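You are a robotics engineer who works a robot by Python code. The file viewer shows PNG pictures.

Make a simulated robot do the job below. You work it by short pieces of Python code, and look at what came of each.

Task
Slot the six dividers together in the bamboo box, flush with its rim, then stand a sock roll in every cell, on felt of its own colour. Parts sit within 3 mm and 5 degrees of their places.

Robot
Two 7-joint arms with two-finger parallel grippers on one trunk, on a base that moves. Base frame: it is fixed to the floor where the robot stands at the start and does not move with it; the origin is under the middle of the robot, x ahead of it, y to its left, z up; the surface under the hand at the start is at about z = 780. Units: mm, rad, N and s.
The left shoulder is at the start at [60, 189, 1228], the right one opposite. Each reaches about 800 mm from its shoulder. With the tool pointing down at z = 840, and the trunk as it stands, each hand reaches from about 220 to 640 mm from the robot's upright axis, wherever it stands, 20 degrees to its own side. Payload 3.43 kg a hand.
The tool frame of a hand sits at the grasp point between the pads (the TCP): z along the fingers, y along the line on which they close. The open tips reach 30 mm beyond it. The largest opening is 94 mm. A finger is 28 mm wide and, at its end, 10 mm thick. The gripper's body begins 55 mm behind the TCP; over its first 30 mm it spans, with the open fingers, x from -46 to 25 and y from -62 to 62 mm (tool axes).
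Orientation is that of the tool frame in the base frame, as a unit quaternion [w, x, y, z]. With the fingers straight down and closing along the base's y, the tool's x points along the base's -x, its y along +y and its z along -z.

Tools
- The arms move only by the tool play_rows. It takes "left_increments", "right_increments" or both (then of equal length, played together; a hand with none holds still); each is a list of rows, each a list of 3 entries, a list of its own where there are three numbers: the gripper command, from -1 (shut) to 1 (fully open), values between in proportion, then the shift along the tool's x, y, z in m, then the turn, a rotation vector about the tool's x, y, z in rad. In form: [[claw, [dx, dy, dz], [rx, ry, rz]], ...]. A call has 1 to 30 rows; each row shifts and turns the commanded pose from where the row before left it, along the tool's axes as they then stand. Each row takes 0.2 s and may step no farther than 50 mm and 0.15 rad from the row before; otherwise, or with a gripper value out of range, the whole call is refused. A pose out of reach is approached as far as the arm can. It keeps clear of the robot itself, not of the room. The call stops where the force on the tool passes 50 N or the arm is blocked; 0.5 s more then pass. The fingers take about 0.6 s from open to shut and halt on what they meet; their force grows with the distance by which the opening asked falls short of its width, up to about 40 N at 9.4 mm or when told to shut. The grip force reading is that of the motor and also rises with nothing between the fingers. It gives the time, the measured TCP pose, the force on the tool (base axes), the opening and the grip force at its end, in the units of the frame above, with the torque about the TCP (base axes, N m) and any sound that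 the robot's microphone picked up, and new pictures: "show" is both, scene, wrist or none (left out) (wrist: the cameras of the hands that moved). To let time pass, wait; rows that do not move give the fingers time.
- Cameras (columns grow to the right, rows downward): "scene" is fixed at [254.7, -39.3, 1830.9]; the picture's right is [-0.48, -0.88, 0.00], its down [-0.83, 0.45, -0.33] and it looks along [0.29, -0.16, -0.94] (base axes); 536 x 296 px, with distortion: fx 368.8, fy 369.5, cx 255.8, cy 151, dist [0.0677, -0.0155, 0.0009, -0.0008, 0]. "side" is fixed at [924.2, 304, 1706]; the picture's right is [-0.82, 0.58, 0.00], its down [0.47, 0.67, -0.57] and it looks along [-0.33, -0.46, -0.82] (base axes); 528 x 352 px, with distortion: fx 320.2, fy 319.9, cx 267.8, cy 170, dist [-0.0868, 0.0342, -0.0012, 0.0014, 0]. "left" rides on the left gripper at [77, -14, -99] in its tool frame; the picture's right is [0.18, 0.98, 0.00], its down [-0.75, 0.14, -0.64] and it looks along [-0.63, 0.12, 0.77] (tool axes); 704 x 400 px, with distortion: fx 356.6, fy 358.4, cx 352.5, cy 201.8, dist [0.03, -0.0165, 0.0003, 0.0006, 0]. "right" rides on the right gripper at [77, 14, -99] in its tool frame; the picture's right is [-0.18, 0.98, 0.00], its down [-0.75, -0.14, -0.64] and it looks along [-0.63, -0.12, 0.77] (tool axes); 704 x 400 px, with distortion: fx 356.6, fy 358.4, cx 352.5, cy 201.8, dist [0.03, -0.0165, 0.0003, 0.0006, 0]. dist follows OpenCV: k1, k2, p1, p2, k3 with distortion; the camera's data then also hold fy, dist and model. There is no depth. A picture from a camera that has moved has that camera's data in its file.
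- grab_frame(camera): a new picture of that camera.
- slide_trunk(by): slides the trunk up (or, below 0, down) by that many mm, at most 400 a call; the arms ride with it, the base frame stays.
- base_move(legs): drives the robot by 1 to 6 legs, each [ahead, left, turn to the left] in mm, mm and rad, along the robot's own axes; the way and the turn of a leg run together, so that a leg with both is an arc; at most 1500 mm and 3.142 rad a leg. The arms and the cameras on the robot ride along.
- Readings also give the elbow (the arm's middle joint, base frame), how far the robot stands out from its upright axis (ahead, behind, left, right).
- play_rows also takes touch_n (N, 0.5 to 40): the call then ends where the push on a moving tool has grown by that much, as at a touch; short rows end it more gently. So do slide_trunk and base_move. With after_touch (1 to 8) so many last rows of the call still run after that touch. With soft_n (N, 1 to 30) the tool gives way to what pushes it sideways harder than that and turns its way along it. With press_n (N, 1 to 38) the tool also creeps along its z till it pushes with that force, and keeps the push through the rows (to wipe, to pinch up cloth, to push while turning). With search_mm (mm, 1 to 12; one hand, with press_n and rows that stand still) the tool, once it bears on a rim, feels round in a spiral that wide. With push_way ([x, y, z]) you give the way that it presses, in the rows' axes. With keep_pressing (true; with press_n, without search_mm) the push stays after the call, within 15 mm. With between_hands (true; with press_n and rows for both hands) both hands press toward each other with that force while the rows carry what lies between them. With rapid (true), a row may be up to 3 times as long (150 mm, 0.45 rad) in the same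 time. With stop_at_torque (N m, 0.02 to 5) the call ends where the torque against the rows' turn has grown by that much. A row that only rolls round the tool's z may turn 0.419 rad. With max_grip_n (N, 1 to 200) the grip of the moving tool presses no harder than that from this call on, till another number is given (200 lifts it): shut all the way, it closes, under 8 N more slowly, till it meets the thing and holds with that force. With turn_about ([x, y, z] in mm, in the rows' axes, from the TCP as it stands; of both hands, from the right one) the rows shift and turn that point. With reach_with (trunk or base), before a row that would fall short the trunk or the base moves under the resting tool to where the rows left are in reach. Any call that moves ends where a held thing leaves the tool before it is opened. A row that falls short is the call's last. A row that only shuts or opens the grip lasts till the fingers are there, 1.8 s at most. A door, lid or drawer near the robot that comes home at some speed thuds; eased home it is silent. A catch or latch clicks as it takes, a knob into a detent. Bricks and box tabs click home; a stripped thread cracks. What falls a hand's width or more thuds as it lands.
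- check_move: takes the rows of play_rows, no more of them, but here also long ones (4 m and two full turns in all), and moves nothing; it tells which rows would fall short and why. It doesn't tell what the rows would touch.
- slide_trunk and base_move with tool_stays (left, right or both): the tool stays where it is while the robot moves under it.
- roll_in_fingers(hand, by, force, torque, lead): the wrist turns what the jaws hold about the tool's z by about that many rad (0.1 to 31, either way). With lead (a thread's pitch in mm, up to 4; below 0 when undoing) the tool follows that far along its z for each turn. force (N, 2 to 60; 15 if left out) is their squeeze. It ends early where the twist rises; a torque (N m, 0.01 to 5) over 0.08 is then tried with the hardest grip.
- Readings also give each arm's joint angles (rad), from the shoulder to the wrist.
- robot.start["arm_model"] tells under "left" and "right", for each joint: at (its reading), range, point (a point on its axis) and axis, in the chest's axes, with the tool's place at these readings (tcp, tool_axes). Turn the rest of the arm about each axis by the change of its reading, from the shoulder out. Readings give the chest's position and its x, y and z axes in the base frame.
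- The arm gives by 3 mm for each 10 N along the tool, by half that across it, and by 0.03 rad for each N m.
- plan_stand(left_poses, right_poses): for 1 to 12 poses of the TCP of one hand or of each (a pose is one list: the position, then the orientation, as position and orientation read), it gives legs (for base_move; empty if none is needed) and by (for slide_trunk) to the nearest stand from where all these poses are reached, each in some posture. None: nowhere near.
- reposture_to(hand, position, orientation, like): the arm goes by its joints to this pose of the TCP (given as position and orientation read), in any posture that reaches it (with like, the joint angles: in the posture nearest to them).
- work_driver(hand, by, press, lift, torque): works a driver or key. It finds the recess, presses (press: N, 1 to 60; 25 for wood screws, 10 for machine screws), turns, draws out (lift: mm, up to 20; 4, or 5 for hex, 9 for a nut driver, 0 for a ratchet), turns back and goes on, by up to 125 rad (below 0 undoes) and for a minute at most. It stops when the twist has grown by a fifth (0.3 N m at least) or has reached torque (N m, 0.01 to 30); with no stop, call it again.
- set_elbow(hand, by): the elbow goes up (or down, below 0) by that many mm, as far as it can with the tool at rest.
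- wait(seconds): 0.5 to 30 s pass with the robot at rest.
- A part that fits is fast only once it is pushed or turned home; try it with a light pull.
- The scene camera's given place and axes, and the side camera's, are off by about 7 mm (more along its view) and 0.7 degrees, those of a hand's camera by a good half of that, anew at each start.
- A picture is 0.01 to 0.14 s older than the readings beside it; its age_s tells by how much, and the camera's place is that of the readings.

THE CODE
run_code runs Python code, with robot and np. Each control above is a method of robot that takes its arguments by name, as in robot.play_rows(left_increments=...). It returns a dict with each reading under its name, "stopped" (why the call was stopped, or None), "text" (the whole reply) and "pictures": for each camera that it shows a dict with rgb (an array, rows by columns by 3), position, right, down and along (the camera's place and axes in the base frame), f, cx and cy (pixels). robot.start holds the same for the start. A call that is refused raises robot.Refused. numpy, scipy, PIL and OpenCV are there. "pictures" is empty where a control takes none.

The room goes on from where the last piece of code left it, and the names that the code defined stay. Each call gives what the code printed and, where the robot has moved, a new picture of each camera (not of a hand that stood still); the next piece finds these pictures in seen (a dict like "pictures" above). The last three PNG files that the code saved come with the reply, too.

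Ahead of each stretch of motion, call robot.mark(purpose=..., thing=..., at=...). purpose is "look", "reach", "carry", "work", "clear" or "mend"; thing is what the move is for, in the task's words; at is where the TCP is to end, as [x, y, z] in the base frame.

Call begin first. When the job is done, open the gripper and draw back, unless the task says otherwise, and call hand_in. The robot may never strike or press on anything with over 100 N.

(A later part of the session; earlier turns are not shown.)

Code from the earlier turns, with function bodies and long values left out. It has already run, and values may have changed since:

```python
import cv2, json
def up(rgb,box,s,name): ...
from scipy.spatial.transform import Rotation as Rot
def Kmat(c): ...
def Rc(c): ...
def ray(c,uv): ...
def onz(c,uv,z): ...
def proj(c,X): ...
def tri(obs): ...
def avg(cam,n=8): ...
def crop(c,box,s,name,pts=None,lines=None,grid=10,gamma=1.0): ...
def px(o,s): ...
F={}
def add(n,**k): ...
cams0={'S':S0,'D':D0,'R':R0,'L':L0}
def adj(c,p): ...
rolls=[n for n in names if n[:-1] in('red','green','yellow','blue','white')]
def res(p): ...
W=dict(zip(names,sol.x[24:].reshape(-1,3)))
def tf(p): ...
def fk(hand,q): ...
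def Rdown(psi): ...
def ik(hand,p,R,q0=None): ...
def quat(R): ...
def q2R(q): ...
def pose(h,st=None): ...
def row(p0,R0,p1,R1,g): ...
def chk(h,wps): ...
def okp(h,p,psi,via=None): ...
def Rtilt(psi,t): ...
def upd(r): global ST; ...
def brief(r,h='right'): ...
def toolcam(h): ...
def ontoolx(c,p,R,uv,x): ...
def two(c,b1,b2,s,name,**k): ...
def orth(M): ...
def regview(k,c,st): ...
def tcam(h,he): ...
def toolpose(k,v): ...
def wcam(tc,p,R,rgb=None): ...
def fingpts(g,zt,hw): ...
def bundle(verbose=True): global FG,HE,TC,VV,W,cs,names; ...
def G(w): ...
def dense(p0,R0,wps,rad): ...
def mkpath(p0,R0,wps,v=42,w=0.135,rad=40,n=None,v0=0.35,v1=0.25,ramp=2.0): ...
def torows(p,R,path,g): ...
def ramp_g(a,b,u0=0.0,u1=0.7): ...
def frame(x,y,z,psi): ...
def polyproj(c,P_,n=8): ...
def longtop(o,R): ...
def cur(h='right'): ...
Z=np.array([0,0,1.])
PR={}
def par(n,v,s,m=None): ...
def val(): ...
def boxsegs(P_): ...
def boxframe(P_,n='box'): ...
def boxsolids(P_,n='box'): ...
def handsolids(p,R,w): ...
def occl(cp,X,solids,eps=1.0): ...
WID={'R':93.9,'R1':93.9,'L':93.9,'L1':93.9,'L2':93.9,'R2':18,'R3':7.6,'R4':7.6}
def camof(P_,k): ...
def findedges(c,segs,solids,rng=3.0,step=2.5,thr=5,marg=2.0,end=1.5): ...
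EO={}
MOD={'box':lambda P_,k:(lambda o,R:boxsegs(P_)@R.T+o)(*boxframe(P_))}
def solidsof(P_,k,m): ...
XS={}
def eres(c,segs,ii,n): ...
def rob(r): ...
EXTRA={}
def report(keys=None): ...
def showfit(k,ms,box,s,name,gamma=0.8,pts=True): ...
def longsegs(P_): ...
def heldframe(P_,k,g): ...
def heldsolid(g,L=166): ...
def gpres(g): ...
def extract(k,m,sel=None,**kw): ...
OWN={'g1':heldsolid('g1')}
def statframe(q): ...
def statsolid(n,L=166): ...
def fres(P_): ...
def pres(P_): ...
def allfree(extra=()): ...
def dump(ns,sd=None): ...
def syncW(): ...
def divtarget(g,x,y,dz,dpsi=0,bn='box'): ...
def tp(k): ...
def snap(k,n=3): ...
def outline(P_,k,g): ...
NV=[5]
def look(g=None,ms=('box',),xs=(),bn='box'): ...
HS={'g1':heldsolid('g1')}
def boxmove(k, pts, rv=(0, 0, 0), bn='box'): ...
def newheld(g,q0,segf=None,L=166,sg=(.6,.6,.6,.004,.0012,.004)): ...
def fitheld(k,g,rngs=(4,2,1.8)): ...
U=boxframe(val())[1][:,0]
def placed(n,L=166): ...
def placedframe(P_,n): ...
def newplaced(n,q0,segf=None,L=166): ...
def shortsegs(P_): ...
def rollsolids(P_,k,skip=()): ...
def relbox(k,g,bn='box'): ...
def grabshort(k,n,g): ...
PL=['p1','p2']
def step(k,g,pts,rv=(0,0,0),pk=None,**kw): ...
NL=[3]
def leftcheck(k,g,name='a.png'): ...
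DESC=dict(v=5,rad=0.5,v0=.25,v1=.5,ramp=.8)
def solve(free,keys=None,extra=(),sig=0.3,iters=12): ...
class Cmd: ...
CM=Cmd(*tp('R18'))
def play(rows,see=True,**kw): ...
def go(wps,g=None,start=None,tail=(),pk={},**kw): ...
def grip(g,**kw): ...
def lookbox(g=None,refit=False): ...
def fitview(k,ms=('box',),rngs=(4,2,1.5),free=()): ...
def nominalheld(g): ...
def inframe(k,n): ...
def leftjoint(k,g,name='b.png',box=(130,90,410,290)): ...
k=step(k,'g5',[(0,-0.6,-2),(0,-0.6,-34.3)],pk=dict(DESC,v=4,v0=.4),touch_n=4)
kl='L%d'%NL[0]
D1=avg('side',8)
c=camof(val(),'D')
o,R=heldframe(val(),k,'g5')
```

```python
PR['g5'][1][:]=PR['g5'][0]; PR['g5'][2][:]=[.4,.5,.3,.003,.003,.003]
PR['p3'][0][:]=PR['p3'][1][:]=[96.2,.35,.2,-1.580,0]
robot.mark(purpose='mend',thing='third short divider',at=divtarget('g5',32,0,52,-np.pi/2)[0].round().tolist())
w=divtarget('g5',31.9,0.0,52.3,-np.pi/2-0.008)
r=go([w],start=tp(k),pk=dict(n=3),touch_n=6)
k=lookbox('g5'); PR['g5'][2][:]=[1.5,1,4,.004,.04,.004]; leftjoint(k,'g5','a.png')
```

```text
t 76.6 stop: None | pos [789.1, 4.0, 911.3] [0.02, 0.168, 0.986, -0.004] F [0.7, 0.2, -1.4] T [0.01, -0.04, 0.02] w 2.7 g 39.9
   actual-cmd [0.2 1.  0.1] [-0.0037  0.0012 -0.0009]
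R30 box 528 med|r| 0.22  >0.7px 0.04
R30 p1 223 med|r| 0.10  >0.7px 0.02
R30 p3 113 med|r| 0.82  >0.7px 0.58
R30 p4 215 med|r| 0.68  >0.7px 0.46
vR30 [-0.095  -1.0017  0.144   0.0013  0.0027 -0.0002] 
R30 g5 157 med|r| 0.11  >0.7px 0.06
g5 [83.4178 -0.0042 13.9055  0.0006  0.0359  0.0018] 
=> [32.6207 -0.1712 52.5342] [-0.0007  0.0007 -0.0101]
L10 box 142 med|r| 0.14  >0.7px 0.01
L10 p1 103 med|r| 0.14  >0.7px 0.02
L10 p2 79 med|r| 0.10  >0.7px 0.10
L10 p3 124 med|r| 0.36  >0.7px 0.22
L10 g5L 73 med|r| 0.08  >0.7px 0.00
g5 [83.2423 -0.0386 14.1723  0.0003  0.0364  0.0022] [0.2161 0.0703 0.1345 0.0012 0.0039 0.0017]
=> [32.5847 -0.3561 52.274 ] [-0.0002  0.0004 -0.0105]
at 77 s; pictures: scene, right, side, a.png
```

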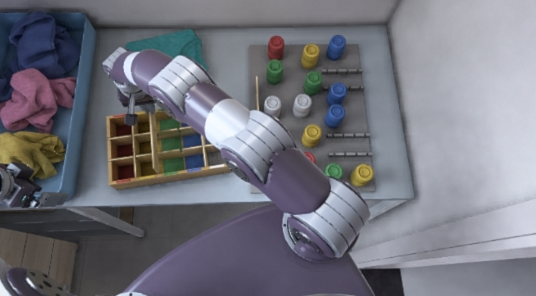

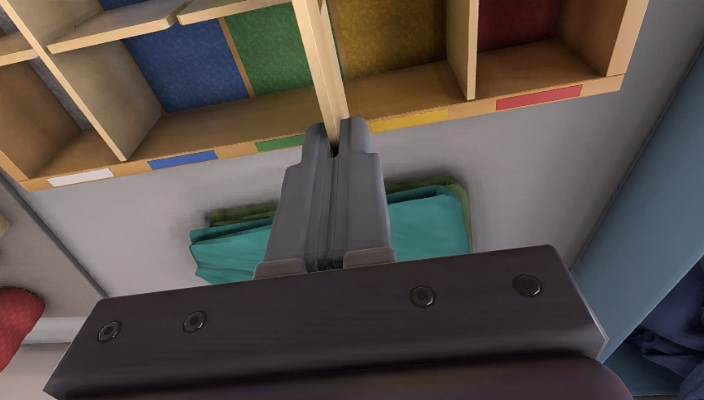

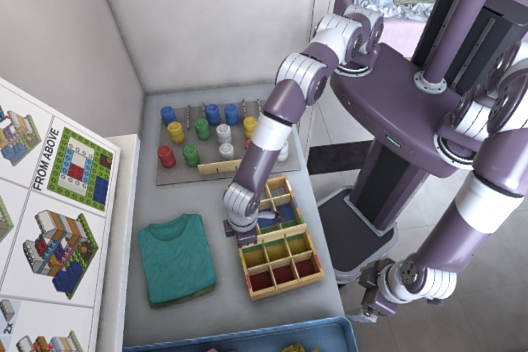

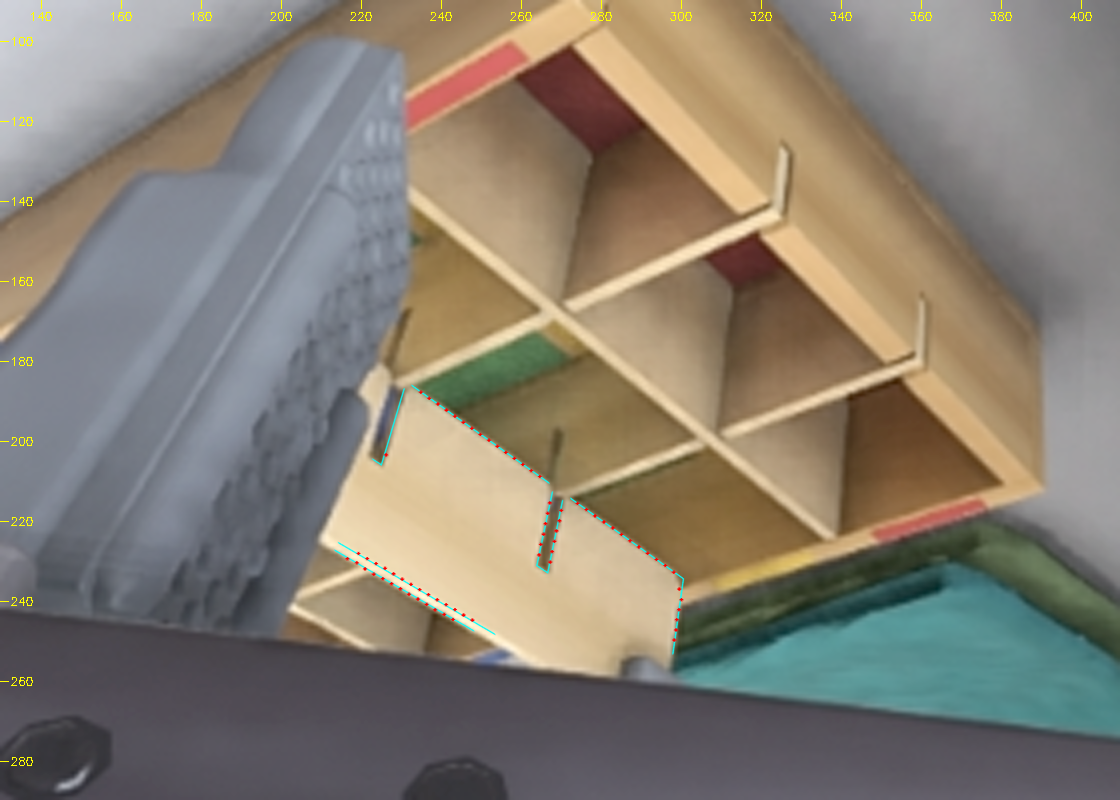

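```python
PR['g5'][1][:]=PR['g5'][0]; PR['g5'][2][:]=[.4,.5,.3,.003,.003,.003]
robot.mark(purpose='carry',thing='third short divider',at=divtarget('g5',32,0,16,-np.pi/2)[0].round().tolist())
k=step(k,'g5',[(-0.4,0,-2),(-0.4,0,-35.8)],pk=dict(DESC,v=4,v0=.3),touch_n=4)
PR['g5'][2][:]=[1.5,1,4,.004,.04,.004]; leftjoint(k,'g5','a.png')
```

```text
t 79.0 stop: None | pos [789.1, 1.7, 874.8] [0.02, 0.169, 0.985, 0.0] F [0.4, -0.4, -0.4] T [-0.02, -0.02, 0.01] w 2.7 g 39.9
   actual-cmd [ 0.4 -1.  -0.6] [ 0.0031 -0.002  -0.0005]
R31 box 490 med|r| 0.33  >0.7px 0.32
R31 p1 346 med|r| 0.20  >0.7px 0.05
R31 p3 161 med|r| 0.43  >0.7px 0.20
R31 p4 183 med|r| 0.57  >0.7px 0.40
vR31 [-1.2076 -0.3685  0.0292 -0.0026 -0.0009 -0.0011] 
R31 g5 143 med|r| 0.13  >0.7px 0.00
g5 [83.235  -0.0327 14.0594  0.0006  0.036   0.0018] 
=> [31.0755 -0.1142 15.352 ] [-0.0061 -0.004  -0.0107]
asked [ -0.4   0.  -35.8] (0, 0, 0) got [ -1.5093   0.2419 -36.922 ] [-0.0059 -0.0044 -0.0002] joints [ 0.005  0.1   -0.002 -0.068  0.006 -0.033 -0.008]
L11 box 141 med|r| 0.14  >0.7px 0.01
L11 p1 116 med|r| 0.10  >0.7px 0.01
L11 p2 78 med|r| 0.07  >0.7px 0.03
L11 p3 124 med|r| 0.20  >0.7px 0.00
L11 p4 6 med|r| 0.09  >0.7px 0.00
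L11 g5L 71 med|r| 0.13  >0.7px 0.01
g5 [83.2545 -0.0814 14.2939  0.0002  0.0412  0.0024] [0.2973 0.0777 0.1595 0.0014 0.0042 0.0019]
=> [31.0279 -0.1042 15.1166] [-0.0009 -0.0043 -0.0113]
at 79 s; pictures: scene, right, side, a.png
```

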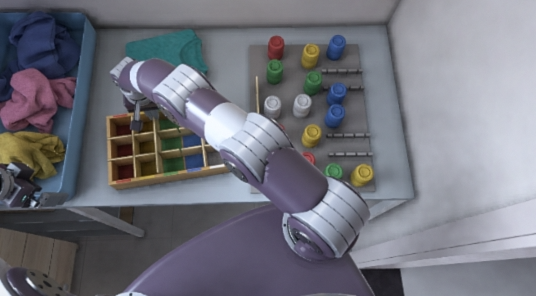

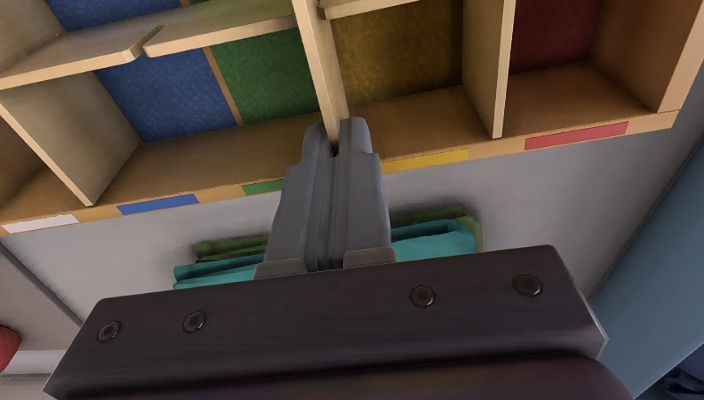

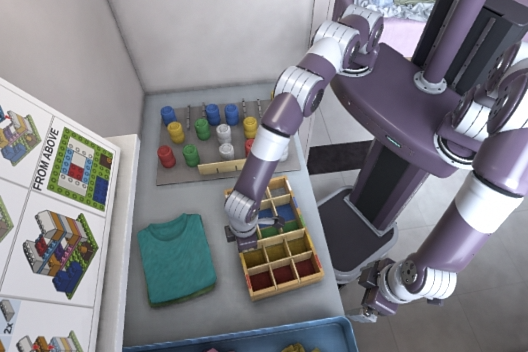

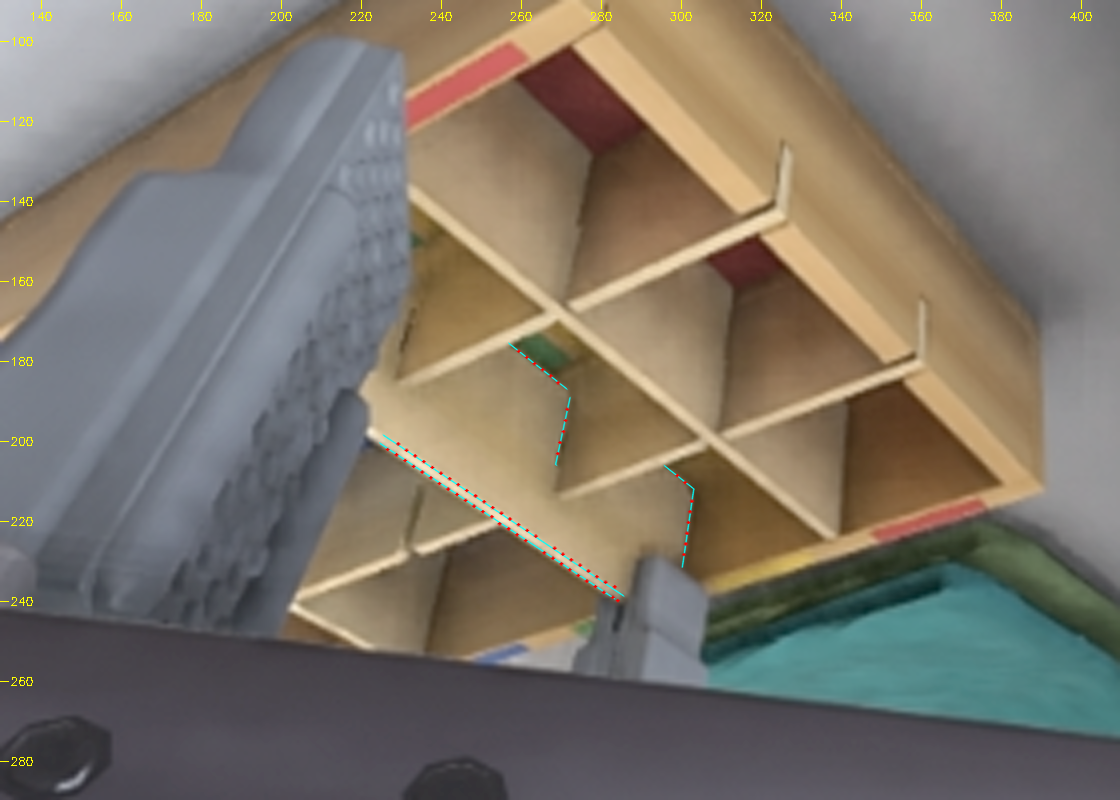

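```python
robot.mark(purpose='clear',thing='third short divider',at=CM.p.round().tolist())
r=grip(G(16))
newplaced('p5',[31.5,.1,0,-np.pi/2-.01,0],shortsegs,92.5); PL.append('p5')
k=lookbox(None,True)
showfit(k,['box']+PL,(0,0,704,280),2,'a.png',pts=False)
c=avg('left',3); crop(c,(195,130,350,270),6,'b.png',gamma=.8)
```

```text
t 79.8 stop: None | pos [789.5, 2.2, 874.7] [0.02, 0.169, 0.985, 0.0] F [0.3, -0.1, 0.2] T [0.0, 0.01, 0.01] w 15.8 g 0.0
R32 box 497 med|r| 0.36  >0.7px 0.31
R32 p1 353 med|r| 0.20  >0.7px 0.05
R32 p3 160 med|r| 0.44  >0.7px 0.27
R32 p4 185 med|r| 0.67  >0.7px 0.45
R32 p5 155 med|r| 0.15  >0.7px 0.02
vR32 [-1.1911 -0.3298 -0.1259 -0.0027 -0.0018 -0.0009] 
p1 [ -0.5875 -32.3793  -0.2126  -0.0005   0.0037] 
p2 [ 0.6747 32.0329  0.0965 -0.0012  0.0002] 
p3 [95.6801  0.3214  0.1037 -1.5701 -0.0051] 
p4 [-95.8388   0.2545  -0.212   -1.575    0.0259] 
p5 [31.6107  0.1444  0.1041 -1.5789  0.0007]
at 80 s; pictures: scene, right, side, a.png, b.png
```

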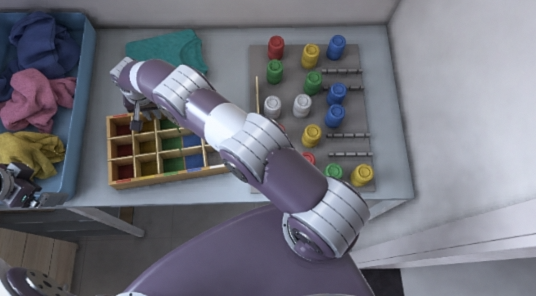

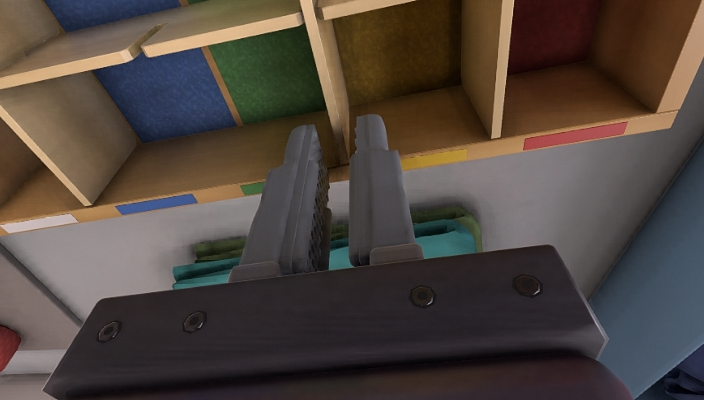

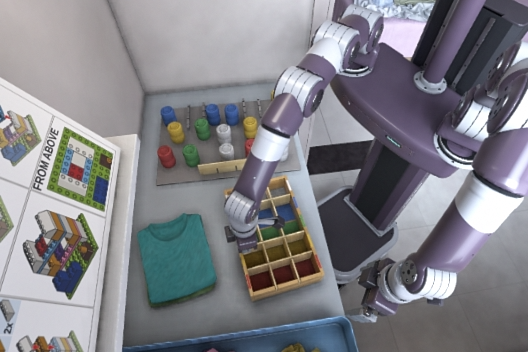

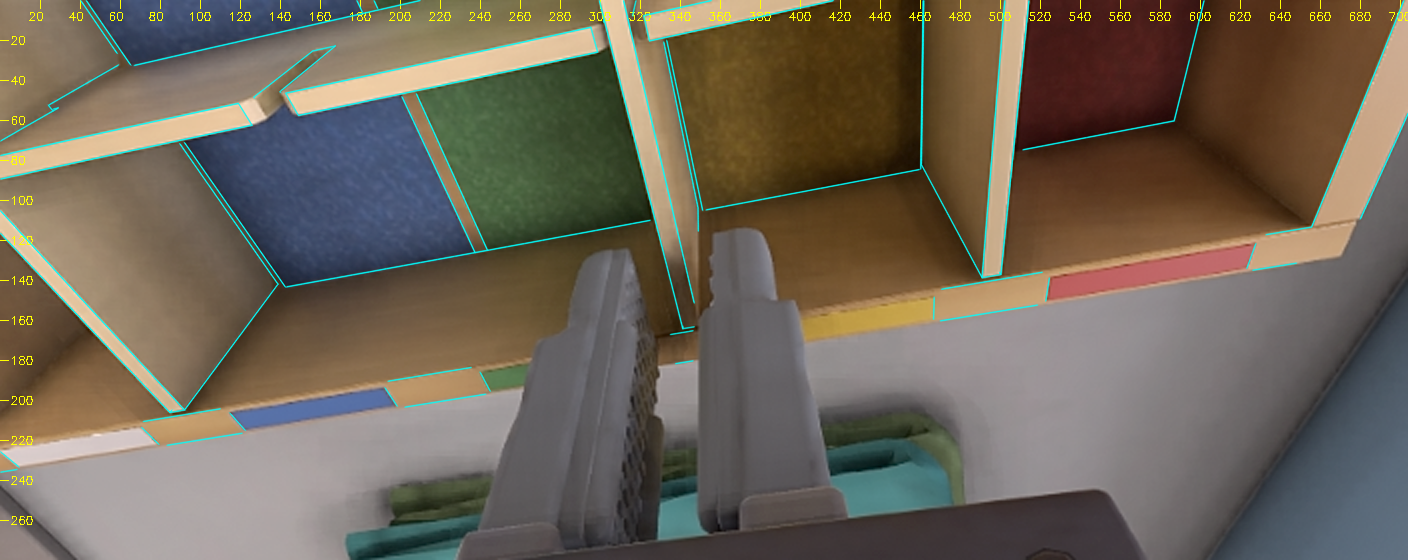

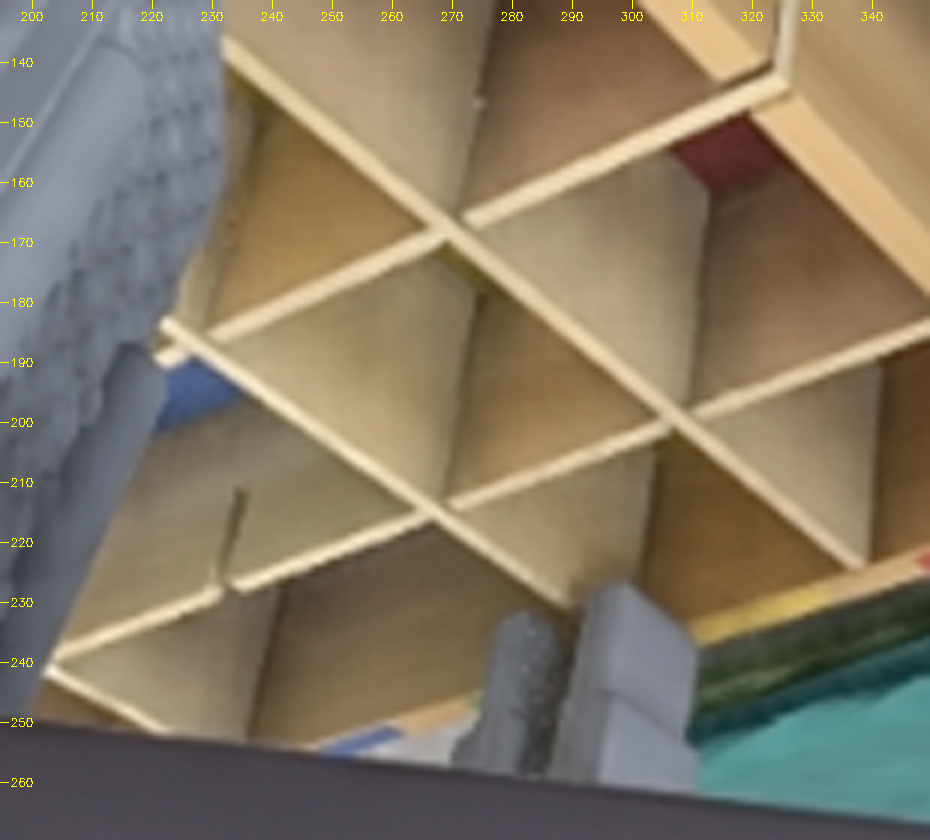

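```python
p0,R0_=CM.p.copy(),CM.R.copy()
oB,RB=statframe(PR['sB'][0]); tg=oB+RB[:,0]*55+[0,0,-7]; Rg=Rdown(PR['sB'][0][3])
for n in('white1','red2'): print(n,(W[n]-tg)@Rg)
robot.mark(purpose='reach',thing='last short divider',at=tg.round().tolist())
r=go([(p0+[0,0,42],R0_),(tg+[0,0,84],Rg),(tg,Rg)],g=G(18),pk=dict(rad=25,v1=.15,ramp=2.5))
NV[0]+=1;k='R%d'%NV[0]; snap(k); XS[k]=[OWN['sB'],rollsolids]
fitview(k,['sB'],rngs=(5,3,2)); dump(['v'+k])
showfit(k,['sB'],(120,0,560,280),3,'a.png')
```

```text
white1 [-46.946 -42.258 -25.726]
red2 [ 41.418 -48.152 -25.839]
t 82.8 stop: None | pos [632.9, -258.1, 834.1] [0.001, 0.227, 0.974, 0.0] F [0.1, -0.4, -0.1] T [-0.01, 0.0, -0.02] w 17.7 g 0.1
   actual-cmd [ 0.5 -0.5 -0.4] [ 0.0002 -0.0016  0.0008]
R33 sB 186 med|r| 0.16  >0.7px 0.12
vR33 [-0.152  -0.2675  0.509   0.0001  0.     -0.0002]
at 83 s; pictures: scene, right, side, a.png
```

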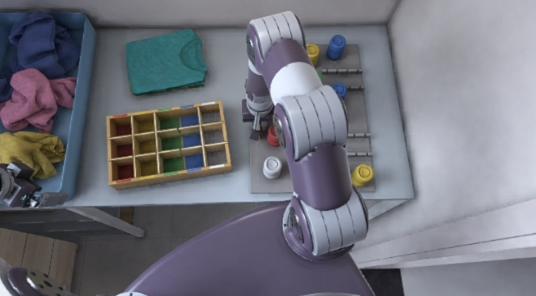

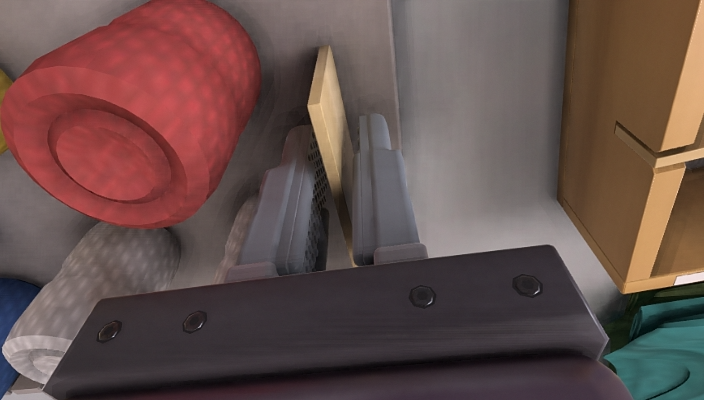

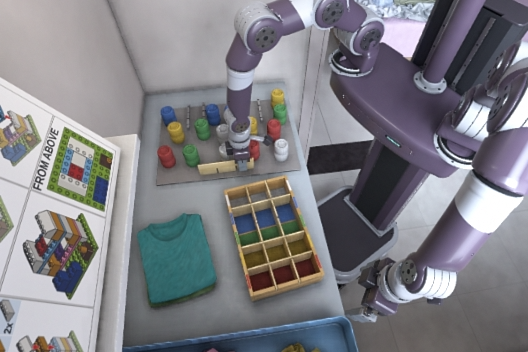

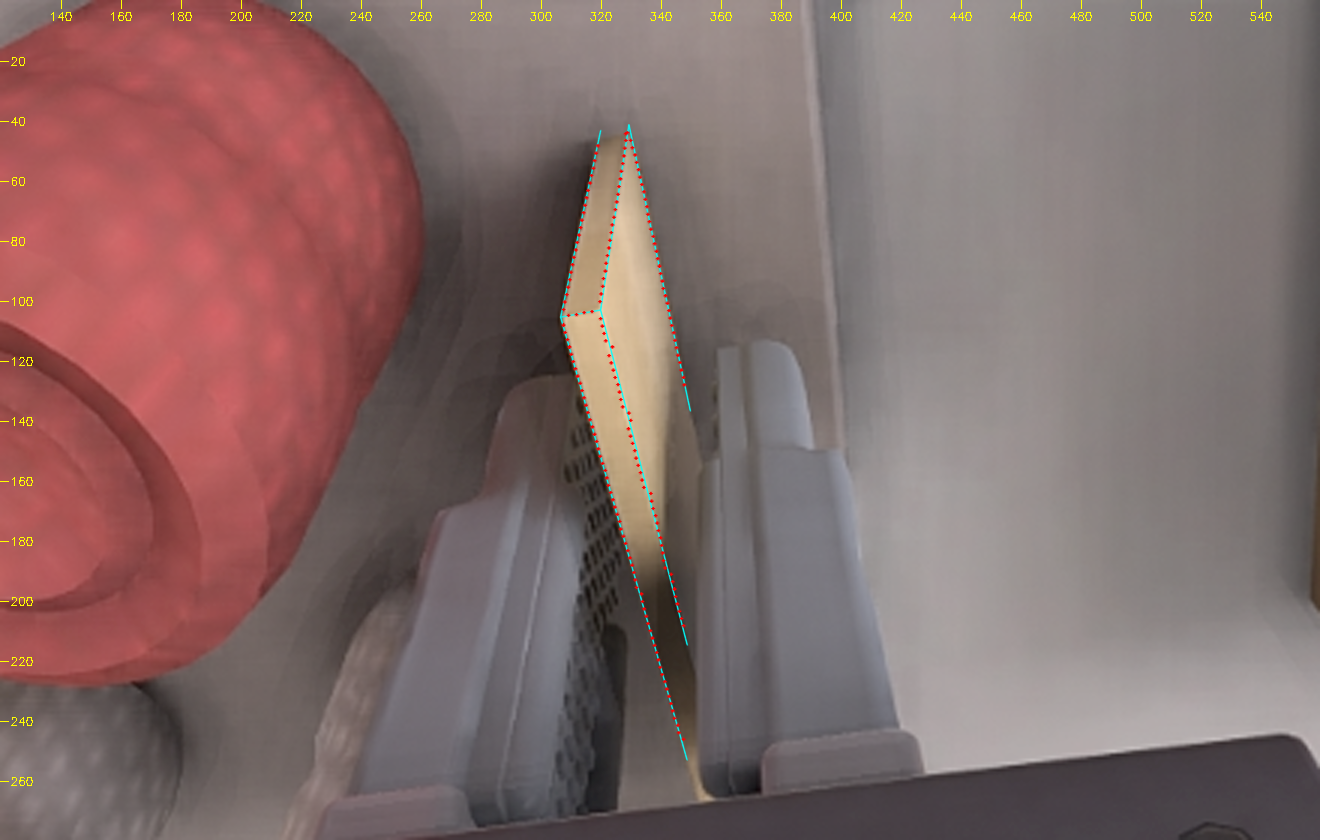

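```python
k=grabshort(k,'sB','g6'); nominalheld('g6'); PR['g6'][0][1]=-.15
ph,Rh=divtarget('g6',-32,0.1,61.5,-np.pi/2-.008); p0,R0_=CM.p.copy(),CM.R.copy()
t1=ph-35*U; t1[2]=918
robot.mark(purpose='carry',thing='last short divider',at=(ph-61.5*Z).round().tolist())
r=go([(p0+[0,0,96],R0_),(t1,Rh),(ph,Rh)],pk=dict(rad=[22,30],v0=0.25,v1=.15))
k=lookbox('g6',True)
showfit(k,['box','g6']+PL,(0,0,704,280),2,'a.png')
leftjoint(k,'g6')
```

```text
R33 sB 186 med|r| 0.16  >0.7px 0.12
in hand [-54.379   0.481  -6.822] [0.001 0.001 0.001]
t 83.4 stop: None | pos [632.6, -259.6, 835.0] [0.001, 0.226, 0.974, 0.0] F [-1.3, -0.4, -0.8] T [-0.01, 0.01, 0.01] w 7.2 g 40.2
R34 g6 137 med|r| 0.15  >0.7px 0.14
g6 [-54.7279  -0.3195  -6.7297  -0.0053   0.0009  -0.0002] 
t 86.6 stop: None | pos [636.2, -12.9, 896.2] [0.001, 0.166, 0.986, 0.0] F [-0.1, 0.3, -0.6] T [-0.01, 0.04, 0.01] w 7.2 g 40.3
   actual-cmd [-1.5 -0.9 -0.6] [-0.0012 -0.0004  0.0034]
R35 box 489 med|r| 0.18  >0.7px 0.01
R35 p1 321 med|r| 0.13  >0.7px 0.06
R35 p2 464 med|r| 0.49  >0.7px 0.26
R35 p3 213 med|r| 0.07  >0.7px 0.01
R35 p4 163 med|r| 0.08  >0.7px 0.13
R35 p5 237 med|r| 0.12  >0.7px 0.03
vR35 [ 0.0079  0.3261 -0.2756 -0.0005  0.0013 -0.    ] 
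R35 g6 137 med|r| 0.15  >0.7px 0.11
g6 [-54.805   -0.3596  -6.6676  -0.0025   0.0012   0.0001] 
=> [-33.0817   1.2549  60.5634] [ 0.0005 -0.0017 -0.0021]
p1 [ -0.3962 -32.5067  -0.1208   0.0001   0.0064] 
p2 [ 0.1635 31.5186 -0.0179 -0.      0.0055] 
p3 [95.9749  0.0489 -0.1715 -1.5701 -0.0011] 
p4 [-95.9162   0.8936  -0.2768  -1.575    0.008 ] 
p5 [31.6269  0.9241  0.2478 -1.5785  0.0052] 
=> [-33.0471   1.1547  60.6765] [ 0.0003 -0.0015 -0.0024]
L12 box 155 med|r| 0.14  >0.7px 0.01
L12 p1 111 med|r| 0.09  >0.7px 0.00
L12 p2 79 med|r| 0.09  >0.7px 0.01
L12 p3 123 med|r| 0.16  >0.7px 0.00
L12 p4 3 med|r| 0.03  >0.7px 0.00
L12 p5 80 med|r| 0.24  >0.7px 0.00
L12 g6L 21 med|r| 0.06  >0.7px 0.00
g6 [-54.4095  -0.4381  -7.5393  -0.0011   0.0012   0.0034] [0.1195 0.1992 0.2446 0.0012 0.0012 0.0019]
=> [-33.1238   1.5511  61.548 ] [ 0.0003 -0.0002 -0.0057]
at 87 s; pictures: scene, right, side, a.png, b.png
```

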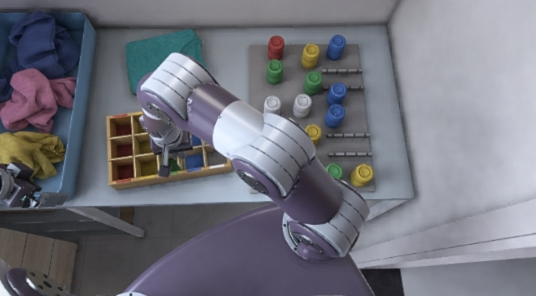

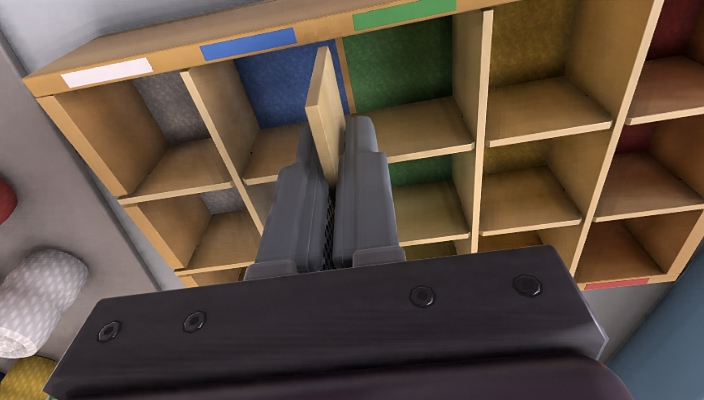

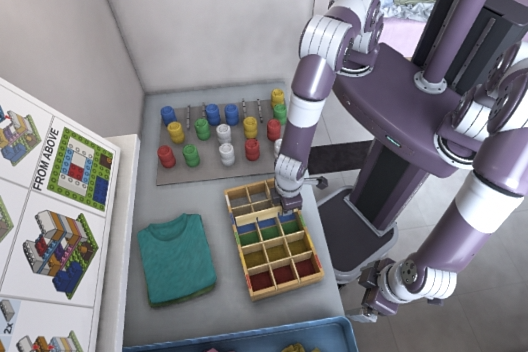

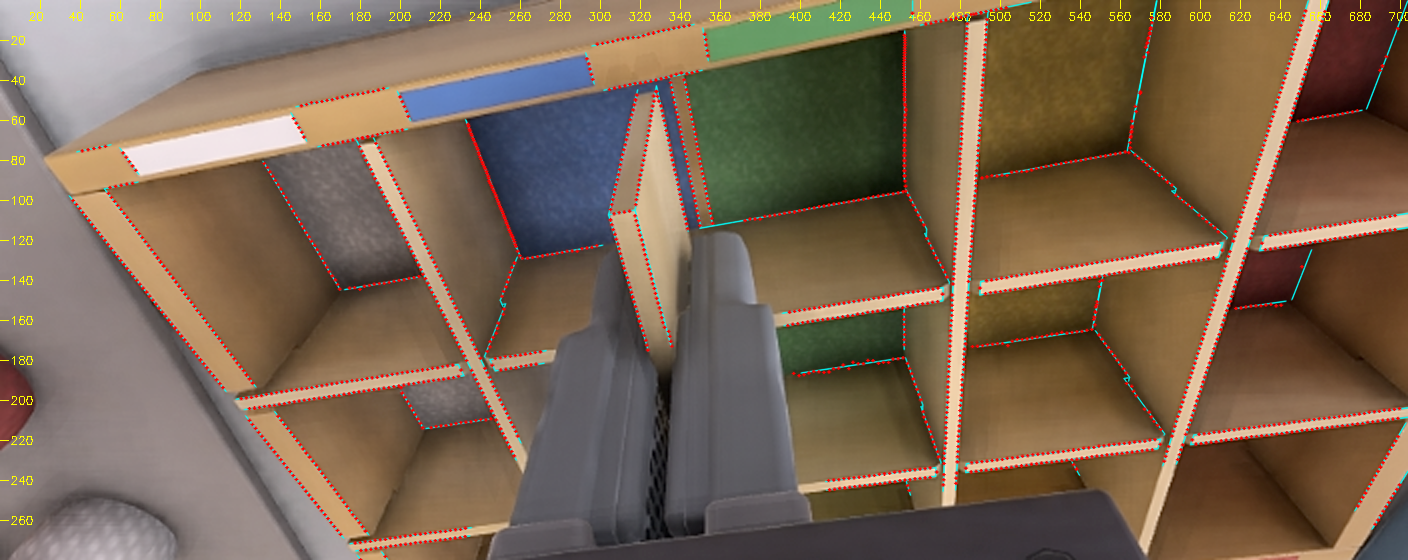

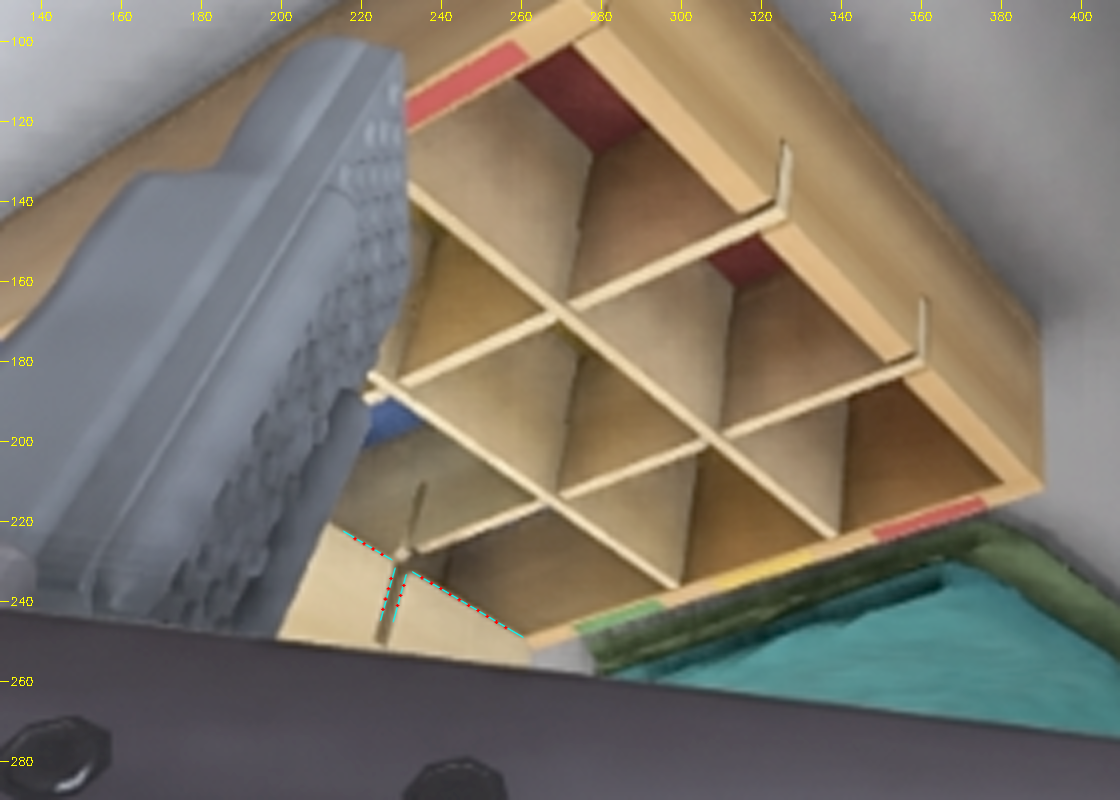

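```python
k=step(k,'g6',[(0.9,-1.3,-2.2),(0.9,-1.3,-63.3)],rv=(0,0,-0.002),pk=dict(DESC,v0=.25),touch_n=6)
```

```text
t 89.7 stop: None | pos [638.2, -14.3, 833.7] [0.001, 0.166, 0.986, 0.0] F [-0.2, 0.0, 4.2] T [0.01, 0.12, -0.06] w 7.2 g 40.5
   actual-cmd [-1.3 -1.9  1.1] [-0.0007 -0.0001  0.0045]
R36 box 386 med|r| 0.22  >0.7px 0.09
R36 p2 466 med|r| 0.15  >0.7px 0.06
R36 p3 67 med|r| 0.14  >0.7px 0.12
R36 p4 111 med|r| 0.40  >0.7px 0.20
R36 p5 192 med|r| 0.22  >0.7px 0.01
vR36 [ 1.2668  0.1805 -0.236  -0.0003  0.0007  0.0007] 
R36 g6 73 med|r| 0.19  >0.7px 0.01
g6 [-54.6052  -0.2546  -7.2232   0.0024   0.0015   0.0013] 
=> [-32.8103  -1.4362  -0.5564] [ 0.0008  0.0024 -0.0031]
asked [  0.9  -1.3 -63.3] (0, 0, -0.002) got [  0.3135  -2.9873 -62.1044] [0.0005 0.0026 0.0026] joints [ 0.005  0.19   0.007 -0.139  0.    -0.056 -0.005]
at 90 s; pictures: scene, right, side
```

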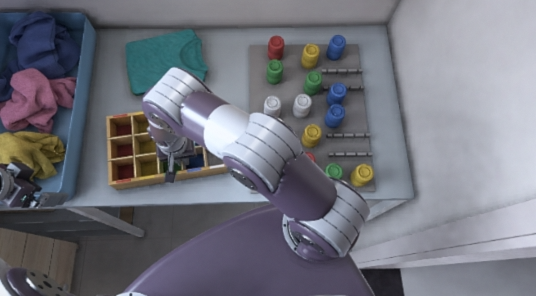

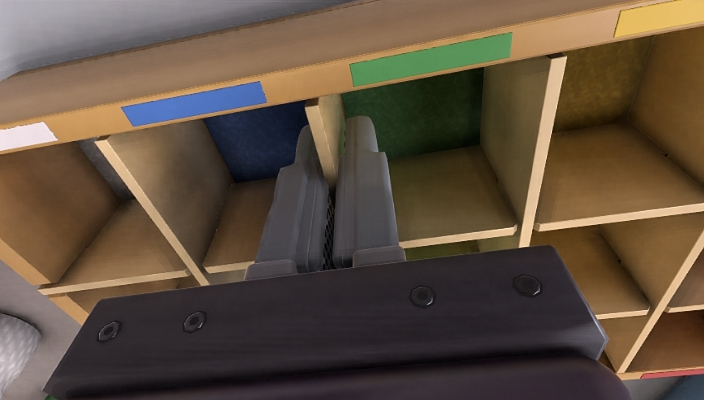

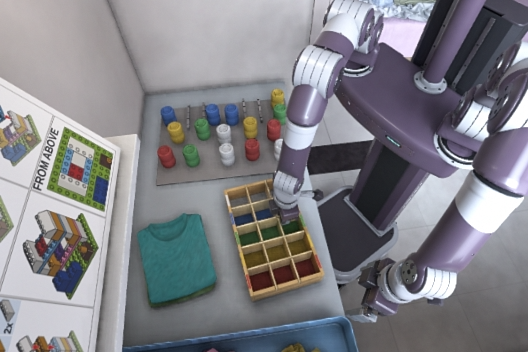

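```python
k36=k
par('rd',[12.4,15.6,20.7,24.3,2.2,2.2,5.5],[1,1,1,1,1.5,1.5,2])  # four radii, three drops
NA=30; AN=np.arange(NA+1)*2*np.pi/NA; CS=np.c_[np.cos(AN),np.sin(AN)]*(1+(1-np.cos(np.pi/NA))*2/3)
def rollsegs(P_):
    r=P_['rd']; out=[]
    for rr,h in zip(r[:4],[0,*r[4:]]):
        q=np.c_[CS*rr,np.full(NA+1,-h)]; out.append(np.stack([q[:-1],q[1:]],1))
    return np.concatenate(out)
def rollvis(c,o,e,R=np.eye(3)):
    # drop the far halves of the rings that a raised middle or the flat top hide
    ring=e[:,0].astype(int)//NA; a=(e[:,0]%NA+.5)*2*np.pi/NA; d=(c['position']-o)@R; sl=(np.cos(a)*d[0]+np.sin(a)*d[1])/d[2]
    return ~(((ring==1)|(ring==3))&(sl<-0.55))
def others(skip): return lambda P_,k:[s for n in rolls if n!=skip and n not in GONE for s in [(P_[n][:3],Rot.from_euler('z',a).as_matrix(),np.array([-23,-10.5,-75]),np.array([23,10.5,-2])) for a in np.arange(4)*np.pi/4]]
GONE=set()
for n in rolls:
    par(n,W[n],[2,2,1]); MOD[n]=(lambda n:lambda P_,k:rollsegs(P_)+P_[n])(n)
def xroll(k,n,rng,thr=2.5):
    P_=val(); c=camof(P_,k); so=handsolids(*toolpose(k,P_['v'+k]),WID[k])+others(n)(P_,k)+([] if k not in HELD else HS[HELD[k]](P_,k))
    e=findedges(c,MOD[n](P_,k),so,rng=rng,step=2.5,thr=thr,end=0.1,marg=1.5)
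    if len(e): e=e[rollvis(c,P_[n],e)]
    if len(e)<25: EO.pop((k,n),None); return 0
    nn=cv2.undistortPoints(e[:,1:3].reshape(-1,1,2).copy(),Kmat(c),np.array(c['dist'],float)).reshape(-1,2)
    EO[k,n]=(e[:,0].astype(int),np.c_[nn,np.ones(len(nn))],np.minimum(1,e[:,3]/8)*0.45,e[:,1:3]); return len(e)
HELD={'R3':'g1','R26':'g5','R21':'g4','R35':'g6'}
RV=['R','R1','R2','R3','R9','R14','R19','R21','R23','R24','R26','R33','R35']
def rollviews():
    out=[]
    for v in RV:
        c=camof(val(),v)
        for n in rolls:
            d=PR[n][0]-c['position']
            if d@c['along']>30:
                uv=proj(c,PR[n][0])
                if abs(d@c['right'])<1.1*(d@c['along']) and 0<uv[0]<704 and -10<uv[1]<340: out.append((v,n))
    return out
EXTRA['rz']=lambda P_:(lambda z:(z-z.mean())/.1)(np.array([P_[n][2] for n in rolls]))
EXTRA['rp']=lambda P_:np.concatenate([rob((proj(camof(P_,kk),P_[n])-F[n][kk])/.4) for n in rolls for kk in 'SD'])
for rng,sg in((3.5,1.0),(2.5,.6),(2,.5)):
    ks=[(v,n) for v,n in rollviews() if xroll(v,n,rng)]
    sd=solve(['rd','heS','heD']+rolls+['vR9','vR26'],ks+[('S','box'),('D','box'),('R9','r2')],['rz','rp'],sig=sg)
dump(['rd']+rolls,sd); print([(n,(PR[n][0]-W[n]).round(1).tolist()) for n in rolls]); report(ks)
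XS['R26']=[]; showfit('R26',['green1','yellow1','blue1'],(0,40,320,310),4,'a.png'); showfit('R14',['red3','yellow2'],(0,0,600,200),2,'b.png')
```

```text
rd [12.551  15.1772 21.6003 24.0156  1.4032  1.976   5.205 ] [0.0226 0.0268 0.0254 0.0293 0.057  0.0482 0.0703]
red1 [ 830.8341 -428.5467  861.5025] [0.2589 0.3619 0.1168]
green1 [ 758.7316 -382.9772  861.5416] [0.0497 0.0391 0.0616]
yellow1 [ 755.6641 -507.9123  861.5276] [0.131  0.1527 0.0981]
blue1 [ 743.7988 -596.2647  861.5195] [0.207  0.2001 0.1113]
green2 [ 669.8928 -465.8237  861.5337] [0.0521 0.06   0.0791]
blue2 [ 601.9853 -508.5374  861.4896] [0.109  0.0733 0.111 ]
white1 [ 655.9002 -316.0153  861.537 ] [0.1077 0.1008 0.0771]
white2 [ 620.2381 -397.5886  861.4975] [0.1073 0.0974 0.1162]
blue3 [ 543.4169 -466.5361  861.4744] [0.0697 0.0364 0.0902]
red2 [ 573.9596 -282.338   861.4805] [0.0401 0.0877 0.0907]
yellow2 [ 522.9353 -372.6212  861.4909] [0.0928 0.0519 0.1039]
white3 [ 493.1642 -224.8484  861.4979] [0.8461 0.865  0.117 ]
red3 [ 460.8904 -314.427   861.4545] [0.0486 0.0711 0.0953]
green3 [ 395.7886 -362.7882  861.492 ] [0.18   0.1373 0.1163]
yellow3 [ 356.1541 -435.5478  861.5021] [0.8821 0.9622 0.1171]
[('red1', [-1.2, -1.2, 0.2]), ('green1', [0.4, -0.6, -1.0]), ('yellow1', [-0.3, -0.3, 0.3]), ('blue1', [0.2, 0.6, 0.2]), ('green2', [-0.1, 0.4, 0.4]), ('blue2', [-0.5, 1.2, 0.3]), ('white1', [0.1, 0.5, 0.3]), ('white2', [0.8, 0.1, 0.3]), ('blue3', [-0.6, -0.1, 0.2]), ('red2', [0.0, 0.4, 0.1]), ('yellow2', [0.5, 0.1, -1.0]), ('white3', [-0.1, 0.0, 0.3]), ('red3', [0.0, -0.5, 0.3]), ('green3', [-0.1, 0.2, 0.3]), ('yellow3', [-0.1, 0.1, 0.2])]
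R blue3 111 med|r| 0.53  >0.7px 0.43
R red2 61 med|r| 0.76  >0.7px 0.56
R red3 149 med|r| 0.85  >0.7px 0.59
R green3 142 med|r| 0.98  >0.7px 0.65
R1 yellow1 112 med|r| 0.64  >0.7px 0.46
R1 blue1 97 med|r| 0.51  >0.7px 0.41
R1 green2 168 med|r| 0.75  >0.7px 0.54
R1 blue2 194 med|r| 0.63  >0.7px 0.45
R1 white1 193 med|r| 0.73  >0.7px 0.52
R1 white2 212 med|r| 0.54  >0.7px 0.41
R2 green2 114 med|r| 0.78  >0.7px 0.57
R2 blue2 156 med|r| 0.87  >0.7px 0.58
R2 blue3 259 med|r| 0.77  >0.7px 0.54
R3 blue3 356 med|r| 0.73  >0.7px 0.53
R14 yellow2 276 med|r| 0.80  >0.7px 0.53
R14 red3 395 med|r| 0.74  >0.7px 0.53
R19 green1 344 med|r| 0.84  >0.7px 0.58
R19 green2 261 med|r| 0.82  >0.7px 0.54
R21 white1 92 med|r| 0.41  >0.7px 0.34
R23 green1 195 med|r| 0.69  >0.7px 0.49
R23 yellow1 90 med|r| 0.66  >0.7px 0.44
R24 green1 204 med|r| 0.82  >0.7px 0.61
R26 red1 47 med|r| 0.42  >0.7px 0.40
R26 green1 197 med|r| 0.78  >0.7px 0.53
R26 yellow1 125 med|r| 0.67  >0.7px 0.48
R26 blue1 102 med|r| 0.56  >0.7px 0.38
R33 red2 313 med|r| 0.74  >0.7px 0.53
at 90 s; pictures: a.png, b.png
```

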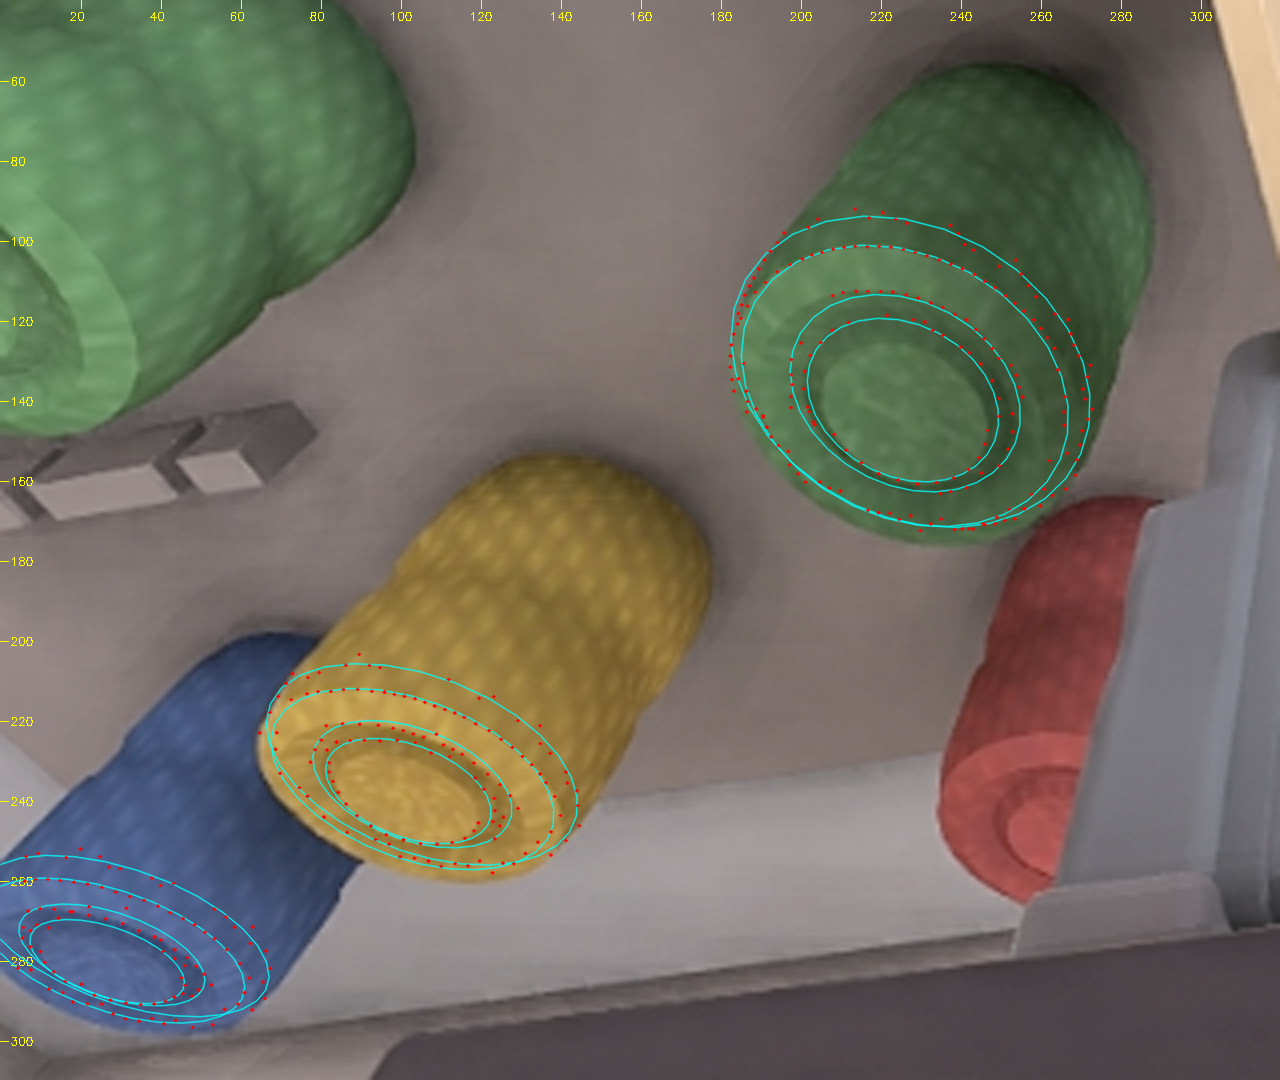

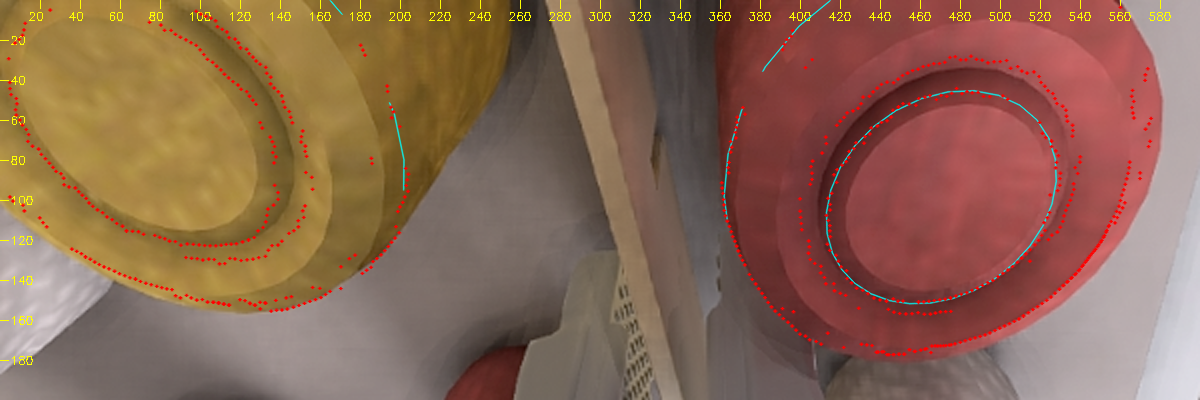

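```python
for n in rolls: PR[n][0][:]=W[n]
for key in [kk for kk in EO if kk[1] in rolls]: EO.pop(key)
def cropc(k,box,s,name):
    c=dict(cams0[k]); x0,y0,x1,y1=box; g=c['rgb'].astype(float); sub=g[y0:y1,x0:x1]; lo,hi=np.percentile(sub,1),np.percentile(sub,99.5)
    c['rgb']=np.clip((g-lo)/(hi-lo)*255,0,255).astype(np.uint8); crop(c,box,s,name)
cropc('R1',(360,55,455,170),9,'a.png'); cropc('R2',(485,120,630,262),7,'b.png'); cropc('R19',(0,0,240,175),5,'c.png')
```

```text
at 90 s; pictures: a.png, b.png, c.png
```

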